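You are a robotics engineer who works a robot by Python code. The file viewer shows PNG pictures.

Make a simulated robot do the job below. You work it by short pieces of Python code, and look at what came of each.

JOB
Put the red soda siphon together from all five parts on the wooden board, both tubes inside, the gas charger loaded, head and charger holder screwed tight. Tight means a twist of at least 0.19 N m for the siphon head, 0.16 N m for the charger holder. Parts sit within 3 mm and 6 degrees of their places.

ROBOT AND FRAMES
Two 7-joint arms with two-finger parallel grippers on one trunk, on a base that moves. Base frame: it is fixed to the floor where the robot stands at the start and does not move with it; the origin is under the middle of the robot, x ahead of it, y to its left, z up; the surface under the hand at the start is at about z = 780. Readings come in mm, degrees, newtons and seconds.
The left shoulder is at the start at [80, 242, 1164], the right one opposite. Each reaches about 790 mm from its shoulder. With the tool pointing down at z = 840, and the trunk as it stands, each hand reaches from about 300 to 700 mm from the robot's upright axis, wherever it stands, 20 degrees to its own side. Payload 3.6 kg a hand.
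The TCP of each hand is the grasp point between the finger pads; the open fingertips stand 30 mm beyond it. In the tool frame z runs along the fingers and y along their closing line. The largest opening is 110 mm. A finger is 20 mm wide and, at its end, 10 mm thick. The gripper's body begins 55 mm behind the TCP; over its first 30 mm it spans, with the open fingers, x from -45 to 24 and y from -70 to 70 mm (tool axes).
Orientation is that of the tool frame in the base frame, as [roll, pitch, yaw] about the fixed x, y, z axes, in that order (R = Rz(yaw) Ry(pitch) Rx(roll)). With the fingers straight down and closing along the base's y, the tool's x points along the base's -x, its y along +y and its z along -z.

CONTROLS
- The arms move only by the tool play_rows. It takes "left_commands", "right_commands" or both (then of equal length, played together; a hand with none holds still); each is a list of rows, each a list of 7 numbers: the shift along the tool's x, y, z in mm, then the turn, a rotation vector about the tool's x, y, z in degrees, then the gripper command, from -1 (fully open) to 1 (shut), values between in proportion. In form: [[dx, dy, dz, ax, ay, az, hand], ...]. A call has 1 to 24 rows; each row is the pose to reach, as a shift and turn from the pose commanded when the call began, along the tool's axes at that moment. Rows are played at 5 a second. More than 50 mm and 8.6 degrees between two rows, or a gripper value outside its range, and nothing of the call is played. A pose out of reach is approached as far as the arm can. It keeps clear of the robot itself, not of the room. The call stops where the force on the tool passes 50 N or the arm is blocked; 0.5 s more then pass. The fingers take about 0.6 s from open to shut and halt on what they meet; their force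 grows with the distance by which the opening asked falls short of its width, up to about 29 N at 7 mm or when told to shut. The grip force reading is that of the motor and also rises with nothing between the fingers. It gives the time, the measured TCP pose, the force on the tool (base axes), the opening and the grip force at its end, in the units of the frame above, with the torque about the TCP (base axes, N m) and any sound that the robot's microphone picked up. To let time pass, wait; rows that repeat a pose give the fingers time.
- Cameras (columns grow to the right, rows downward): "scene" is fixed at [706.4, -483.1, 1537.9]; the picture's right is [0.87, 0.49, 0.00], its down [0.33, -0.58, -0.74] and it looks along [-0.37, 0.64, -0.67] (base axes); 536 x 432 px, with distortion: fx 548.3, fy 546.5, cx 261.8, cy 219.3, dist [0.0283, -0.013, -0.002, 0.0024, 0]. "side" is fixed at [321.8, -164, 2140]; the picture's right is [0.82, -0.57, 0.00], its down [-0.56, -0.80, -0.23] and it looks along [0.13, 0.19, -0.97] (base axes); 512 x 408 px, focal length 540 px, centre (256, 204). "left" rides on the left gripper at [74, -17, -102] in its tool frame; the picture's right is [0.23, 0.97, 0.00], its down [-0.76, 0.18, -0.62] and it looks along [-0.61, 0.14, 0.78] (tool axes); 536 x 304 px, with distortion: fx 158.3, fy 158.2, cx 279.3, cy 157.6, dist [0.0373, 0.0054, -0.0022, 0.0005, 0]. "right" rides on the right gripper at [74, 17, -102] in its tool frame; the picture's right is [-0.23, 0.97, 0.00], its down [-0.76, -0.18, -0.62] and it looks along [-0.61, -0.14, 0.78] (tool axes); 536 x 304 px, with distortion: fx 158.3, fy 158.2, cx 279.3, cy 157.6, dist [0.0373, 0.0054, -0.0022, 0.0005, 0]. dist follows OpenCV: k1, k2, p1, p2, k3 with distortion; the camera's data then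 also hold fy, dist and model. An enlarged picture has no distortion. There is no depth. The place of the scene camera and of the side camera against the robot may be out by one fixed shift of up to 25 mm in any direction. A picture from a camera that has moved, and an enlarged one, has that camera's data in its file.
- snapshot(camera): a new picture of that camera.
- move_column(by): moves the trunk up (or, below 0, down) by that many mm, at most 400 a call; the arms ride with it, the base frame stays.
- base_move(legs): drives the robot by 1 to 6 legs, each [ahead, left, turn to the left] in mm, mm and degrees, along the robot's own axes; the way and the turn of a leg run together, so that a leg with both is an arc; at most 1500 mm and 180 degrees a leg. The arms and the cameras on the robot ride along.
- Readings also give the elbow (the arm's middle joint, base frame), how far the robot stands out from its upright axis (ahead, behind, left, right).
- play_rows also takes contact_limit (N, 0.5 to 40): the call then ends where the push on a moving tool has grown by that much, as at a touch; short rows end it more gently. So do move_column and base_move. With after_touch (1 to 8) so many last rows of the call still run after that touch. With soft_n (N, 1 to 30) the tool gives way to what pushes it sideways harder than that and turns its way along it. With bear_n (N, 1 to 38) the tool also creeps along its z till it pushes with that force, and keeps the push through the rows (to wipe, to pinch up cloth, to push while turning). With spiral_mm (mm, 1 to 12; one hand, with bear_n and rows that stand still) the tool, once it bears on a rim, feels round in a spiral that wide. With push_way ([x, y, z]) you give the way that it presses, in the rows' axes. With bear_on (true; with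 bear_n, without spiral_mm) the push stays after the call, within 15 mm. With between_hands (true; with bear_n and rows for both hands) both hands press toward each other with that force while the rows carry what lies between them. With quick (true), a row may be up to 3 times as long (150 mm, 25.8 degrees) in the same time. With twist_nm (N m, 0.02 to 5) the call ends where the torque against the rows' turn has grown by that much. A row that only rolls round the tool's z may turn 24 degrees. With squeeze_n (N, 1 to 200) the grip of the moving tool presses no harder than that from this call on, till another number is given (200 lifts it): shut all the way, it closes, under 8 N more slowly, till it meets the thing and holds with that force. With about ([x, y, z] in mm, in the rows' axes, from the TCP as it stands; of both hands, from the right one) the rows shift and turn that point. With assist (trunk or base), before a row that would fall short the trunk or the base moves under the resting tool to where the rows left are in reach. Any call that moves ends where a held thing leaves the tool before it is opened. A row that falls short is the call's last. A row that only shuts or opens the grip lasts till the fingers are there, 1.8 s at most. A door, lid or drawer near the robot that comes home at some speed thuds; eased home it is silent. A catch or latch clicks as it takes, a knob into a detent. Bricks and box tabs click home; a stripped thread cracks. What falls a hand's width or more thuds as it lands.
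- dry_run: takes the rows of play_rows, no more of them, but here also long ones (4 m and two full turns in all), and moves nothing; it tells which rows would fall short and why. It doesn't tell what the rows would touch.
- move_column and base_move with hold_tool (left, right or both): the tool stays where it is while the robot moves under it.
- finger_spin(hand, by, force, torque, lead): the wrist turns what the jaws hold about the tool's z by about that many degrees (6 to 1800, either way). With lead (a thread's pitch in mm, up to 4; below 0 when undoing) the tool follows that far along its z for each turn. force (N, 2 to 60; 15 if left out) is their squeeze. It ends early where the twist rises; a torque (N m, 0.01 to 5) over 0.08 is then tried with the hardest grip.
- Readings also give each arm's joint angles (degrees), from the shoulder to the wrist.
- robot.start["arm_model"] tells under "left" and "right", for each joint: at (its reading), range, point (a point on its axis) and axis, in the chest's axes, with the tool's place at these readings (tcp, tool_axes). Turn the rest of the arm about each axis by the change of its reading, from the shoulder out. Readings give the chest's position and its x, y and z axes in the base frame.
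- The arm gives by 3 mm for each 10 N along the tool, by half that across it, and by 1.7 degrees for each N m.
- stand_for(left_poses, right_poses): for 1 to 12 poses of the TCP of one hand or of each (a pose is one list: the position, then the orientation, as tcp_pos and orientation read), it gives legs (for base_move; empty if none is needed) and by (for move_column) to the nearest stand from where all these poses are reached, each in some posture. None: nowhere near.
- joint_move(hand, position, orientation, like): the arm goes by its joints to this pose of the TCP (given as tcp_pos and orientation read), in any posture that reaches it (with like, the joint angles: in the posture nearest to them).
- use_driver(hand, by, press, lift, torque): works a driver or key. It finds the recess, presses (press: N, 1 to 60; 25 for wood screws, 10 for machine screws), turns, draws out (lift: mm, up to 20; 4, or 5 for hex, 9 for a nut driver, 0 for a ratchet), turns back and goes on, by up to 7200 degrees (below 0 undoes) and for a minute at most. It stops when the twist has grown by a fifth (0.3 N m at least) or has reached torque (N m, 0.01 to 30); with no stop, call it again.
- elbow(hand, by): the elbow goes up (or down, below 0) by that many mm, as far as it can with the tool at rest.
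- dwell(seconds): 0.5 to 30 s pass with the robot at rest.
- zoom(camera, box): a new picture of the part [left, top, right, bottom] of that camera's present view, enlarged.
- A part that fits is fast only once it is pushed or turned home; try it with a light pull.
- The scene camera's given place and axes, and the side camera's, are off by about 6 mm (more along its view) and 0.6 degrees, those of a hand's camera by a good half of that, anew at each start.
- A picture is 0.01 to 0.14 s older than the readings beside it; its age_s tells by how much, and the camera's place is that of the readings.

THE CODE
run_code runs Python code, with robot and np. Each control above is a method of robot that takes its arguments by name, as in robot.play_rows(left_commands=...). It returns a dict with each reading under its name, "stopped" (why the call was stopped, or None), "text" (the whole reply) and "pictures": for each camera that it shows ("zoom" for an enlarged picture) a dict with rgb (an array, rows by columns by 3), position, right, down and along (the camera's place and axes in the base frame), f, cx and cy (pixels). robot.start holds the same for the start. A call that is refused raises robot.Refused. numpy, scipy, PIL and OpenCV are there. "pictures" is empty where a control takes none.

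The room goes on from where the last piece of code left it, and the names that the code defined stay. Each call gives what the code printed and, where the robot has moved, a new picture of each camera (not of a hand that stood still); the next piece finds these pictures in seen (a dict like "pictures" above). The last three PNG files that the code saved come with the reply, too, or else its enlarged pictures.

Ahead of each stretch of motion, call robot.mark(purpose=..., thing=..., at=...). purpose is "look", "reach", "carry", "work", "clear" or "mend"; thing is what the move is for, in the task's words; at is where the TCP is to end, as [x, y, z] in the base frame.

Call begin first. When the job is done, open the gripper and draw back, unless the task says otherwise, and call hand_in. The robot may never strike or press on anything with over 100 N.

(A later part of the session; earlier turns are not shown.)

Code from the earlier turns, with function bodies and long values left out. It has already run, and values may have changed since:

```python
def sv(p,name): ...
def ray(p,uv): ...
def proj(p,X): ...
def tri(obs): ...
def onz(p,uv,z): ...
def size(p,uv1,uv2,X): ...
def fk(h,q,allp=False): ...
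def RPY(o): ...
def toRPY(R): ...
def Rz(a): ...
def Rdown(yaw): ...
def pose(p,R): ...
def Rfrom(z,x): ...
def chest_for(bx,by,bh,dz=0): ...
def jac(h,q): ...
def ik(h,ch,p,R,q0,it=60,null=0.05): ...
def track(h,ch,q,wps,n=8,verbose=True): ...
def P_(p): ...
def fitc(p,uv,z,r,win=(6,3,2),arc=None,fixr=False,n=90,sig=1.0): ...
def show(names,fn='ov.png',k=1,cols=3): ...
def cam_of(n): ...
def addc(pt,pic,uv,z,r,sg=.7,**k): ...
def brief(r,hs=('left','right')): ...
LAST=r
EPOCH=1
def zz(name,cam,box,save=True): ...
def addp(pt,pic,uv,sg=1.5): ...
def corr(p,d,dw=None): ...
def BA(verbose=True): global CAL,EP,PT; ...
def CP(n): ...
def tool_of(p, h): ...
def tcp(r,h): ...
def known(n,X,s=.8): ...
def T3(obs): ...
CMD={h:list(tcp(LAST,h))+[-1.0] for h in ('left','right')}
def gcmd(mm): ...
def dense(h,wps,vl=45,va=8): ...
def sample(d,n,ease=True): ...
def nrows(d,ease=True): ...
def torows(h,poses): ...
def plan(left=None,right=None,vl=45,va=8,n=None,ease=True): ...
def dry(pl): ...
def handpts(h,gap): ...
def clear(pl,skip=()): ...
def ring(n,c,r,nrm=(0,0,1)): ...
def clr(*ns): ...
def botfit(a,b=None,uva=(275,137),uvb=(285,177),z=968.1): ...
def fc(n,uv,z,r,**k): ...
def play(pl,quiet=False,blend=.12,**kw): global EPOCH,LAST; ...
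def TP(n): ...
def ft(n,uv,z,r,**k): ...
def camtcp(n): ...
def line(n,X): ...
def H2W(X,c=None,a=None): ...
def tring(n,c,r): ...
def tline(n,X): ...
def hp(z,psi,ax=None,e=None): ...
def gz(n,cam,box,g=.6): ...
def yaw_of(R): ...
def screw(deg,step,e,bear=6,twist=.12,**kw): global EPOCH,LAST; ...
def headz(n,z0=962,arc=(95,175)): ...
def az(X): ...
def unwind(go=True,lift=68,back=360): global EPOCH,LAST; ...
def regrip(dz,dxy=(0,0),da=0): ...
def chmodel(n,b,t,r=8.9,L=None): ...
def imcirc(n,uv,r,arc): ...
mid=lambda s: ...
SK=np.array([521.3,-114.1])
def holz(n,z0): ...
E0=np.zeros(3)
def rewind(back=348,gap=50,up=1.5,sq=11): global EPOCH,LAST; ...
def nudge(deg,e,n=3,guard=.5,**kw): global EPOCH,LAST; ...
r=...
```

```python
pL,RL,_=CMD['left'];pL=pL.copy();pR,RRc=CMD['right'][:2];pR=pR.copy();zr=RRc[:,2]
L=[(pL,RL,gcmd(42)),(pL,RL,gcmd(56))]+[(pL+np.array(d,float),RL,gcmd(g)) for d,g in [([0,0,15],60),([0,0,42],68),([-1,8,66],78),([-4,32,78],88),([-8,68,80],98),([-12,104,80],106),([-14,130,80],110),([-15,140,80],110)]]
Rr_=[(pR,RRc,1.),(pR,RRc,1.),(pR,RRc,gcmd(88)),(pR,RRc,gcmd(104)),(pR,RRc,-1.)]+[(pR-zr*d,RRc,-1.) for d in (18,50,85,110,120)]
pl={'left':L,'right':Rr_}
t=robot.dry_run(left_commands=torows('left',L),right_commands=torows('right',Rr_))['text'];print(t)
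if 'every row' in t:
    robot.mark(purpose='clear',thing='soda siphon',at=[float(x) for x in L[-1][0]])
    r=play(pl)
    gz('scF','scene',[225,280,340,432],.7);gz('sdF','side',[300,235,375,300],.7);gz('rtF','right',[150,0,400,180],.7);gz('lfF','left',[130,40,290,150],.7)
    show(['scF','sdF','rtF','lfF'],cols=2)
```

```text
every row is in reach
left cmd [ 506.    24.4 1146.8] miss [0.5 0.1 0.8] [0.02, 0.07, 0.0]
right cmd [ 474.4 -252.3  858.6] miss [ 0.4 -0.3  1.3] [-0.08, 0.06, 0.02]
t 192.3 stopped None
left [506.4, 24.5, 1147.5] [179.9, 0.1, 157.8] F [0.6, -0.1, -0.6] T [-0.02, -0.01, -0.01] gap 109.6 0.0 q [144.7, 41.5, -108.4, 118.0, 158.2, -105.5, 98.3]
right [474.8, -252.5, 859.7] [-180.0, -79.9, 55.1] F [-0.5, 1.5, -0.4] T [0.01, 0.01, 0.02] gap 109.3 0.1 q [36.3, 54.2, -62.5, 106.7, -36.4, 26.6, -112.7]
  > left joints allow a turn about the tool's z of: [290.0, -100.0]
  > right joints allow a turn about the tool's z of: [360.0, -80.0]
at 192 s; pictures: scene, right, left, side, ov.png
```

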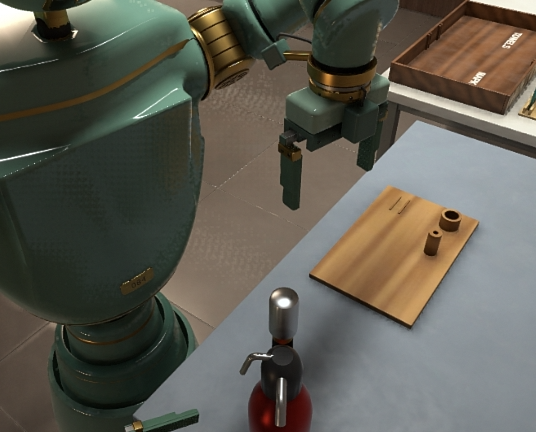

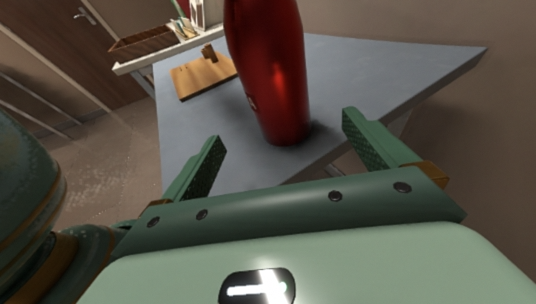

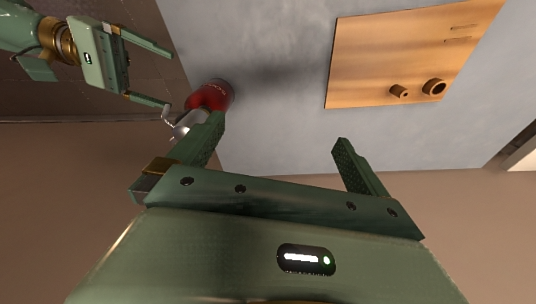

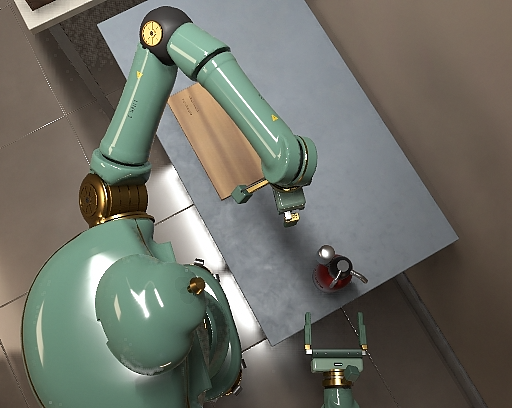

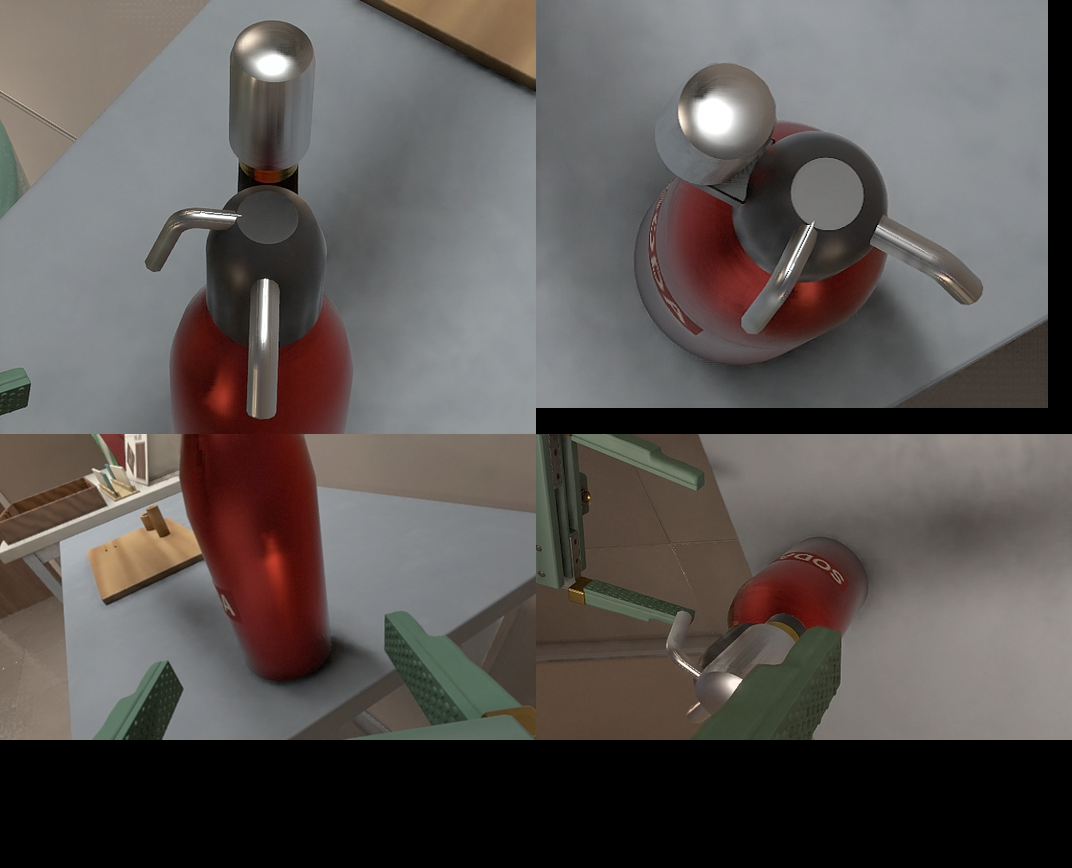

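```python
a=fc('scF',(267,216),1011.8,12,win=(4,2));b=fc('sdF',(291,194),1011.8,12,win=(4,2));T=tri([(CP('scF'),a['uv']),(CP('sdF'),b['uv'])])[0];print('head top',T)
h=fc('scF',(270,140),1003.4,16.7,win=(6,3,2),arc=(10,170),fixr=True)
d=h['c'][:2]-T[:2];print('holder azimuth',np.degrees(np.arctan2(d[1],d[0])),'radius',np.linalg.norm(d),'(after tightening the head: %.1f)'%np.degrees(np.arctan2(-114+152.6,521.2-542.3)))
print('holder dome',tri([(CP('scF'),(272,50)),(CP('sdF'),(191,111))]))
```

```text
scF uv [267.1 216.7] c [ 542.  -152.9 1011.8] r 12.08 rms 0.17
sdF uv [290.7 193.4] c [ 542.2 -152.9 1011.8] r 12.03 rms 0.22
head top [ 542.1 -152.9 1011.9]
scF uv [269. 137.] c [ 521.8 -113.6 1003.4] r 16.70 rms 0.22
holder azimuth 117.28762231387702 radius 44.254374438378335 (after tightening the head: 118.7)
holder dome (array([ 522. , -114. , 1059.7]), array([0.3, 0.3]))
at 192 s; pictures: none, as the robot has not moved
```

Request:
hand_in()

```text
Handed in.
```

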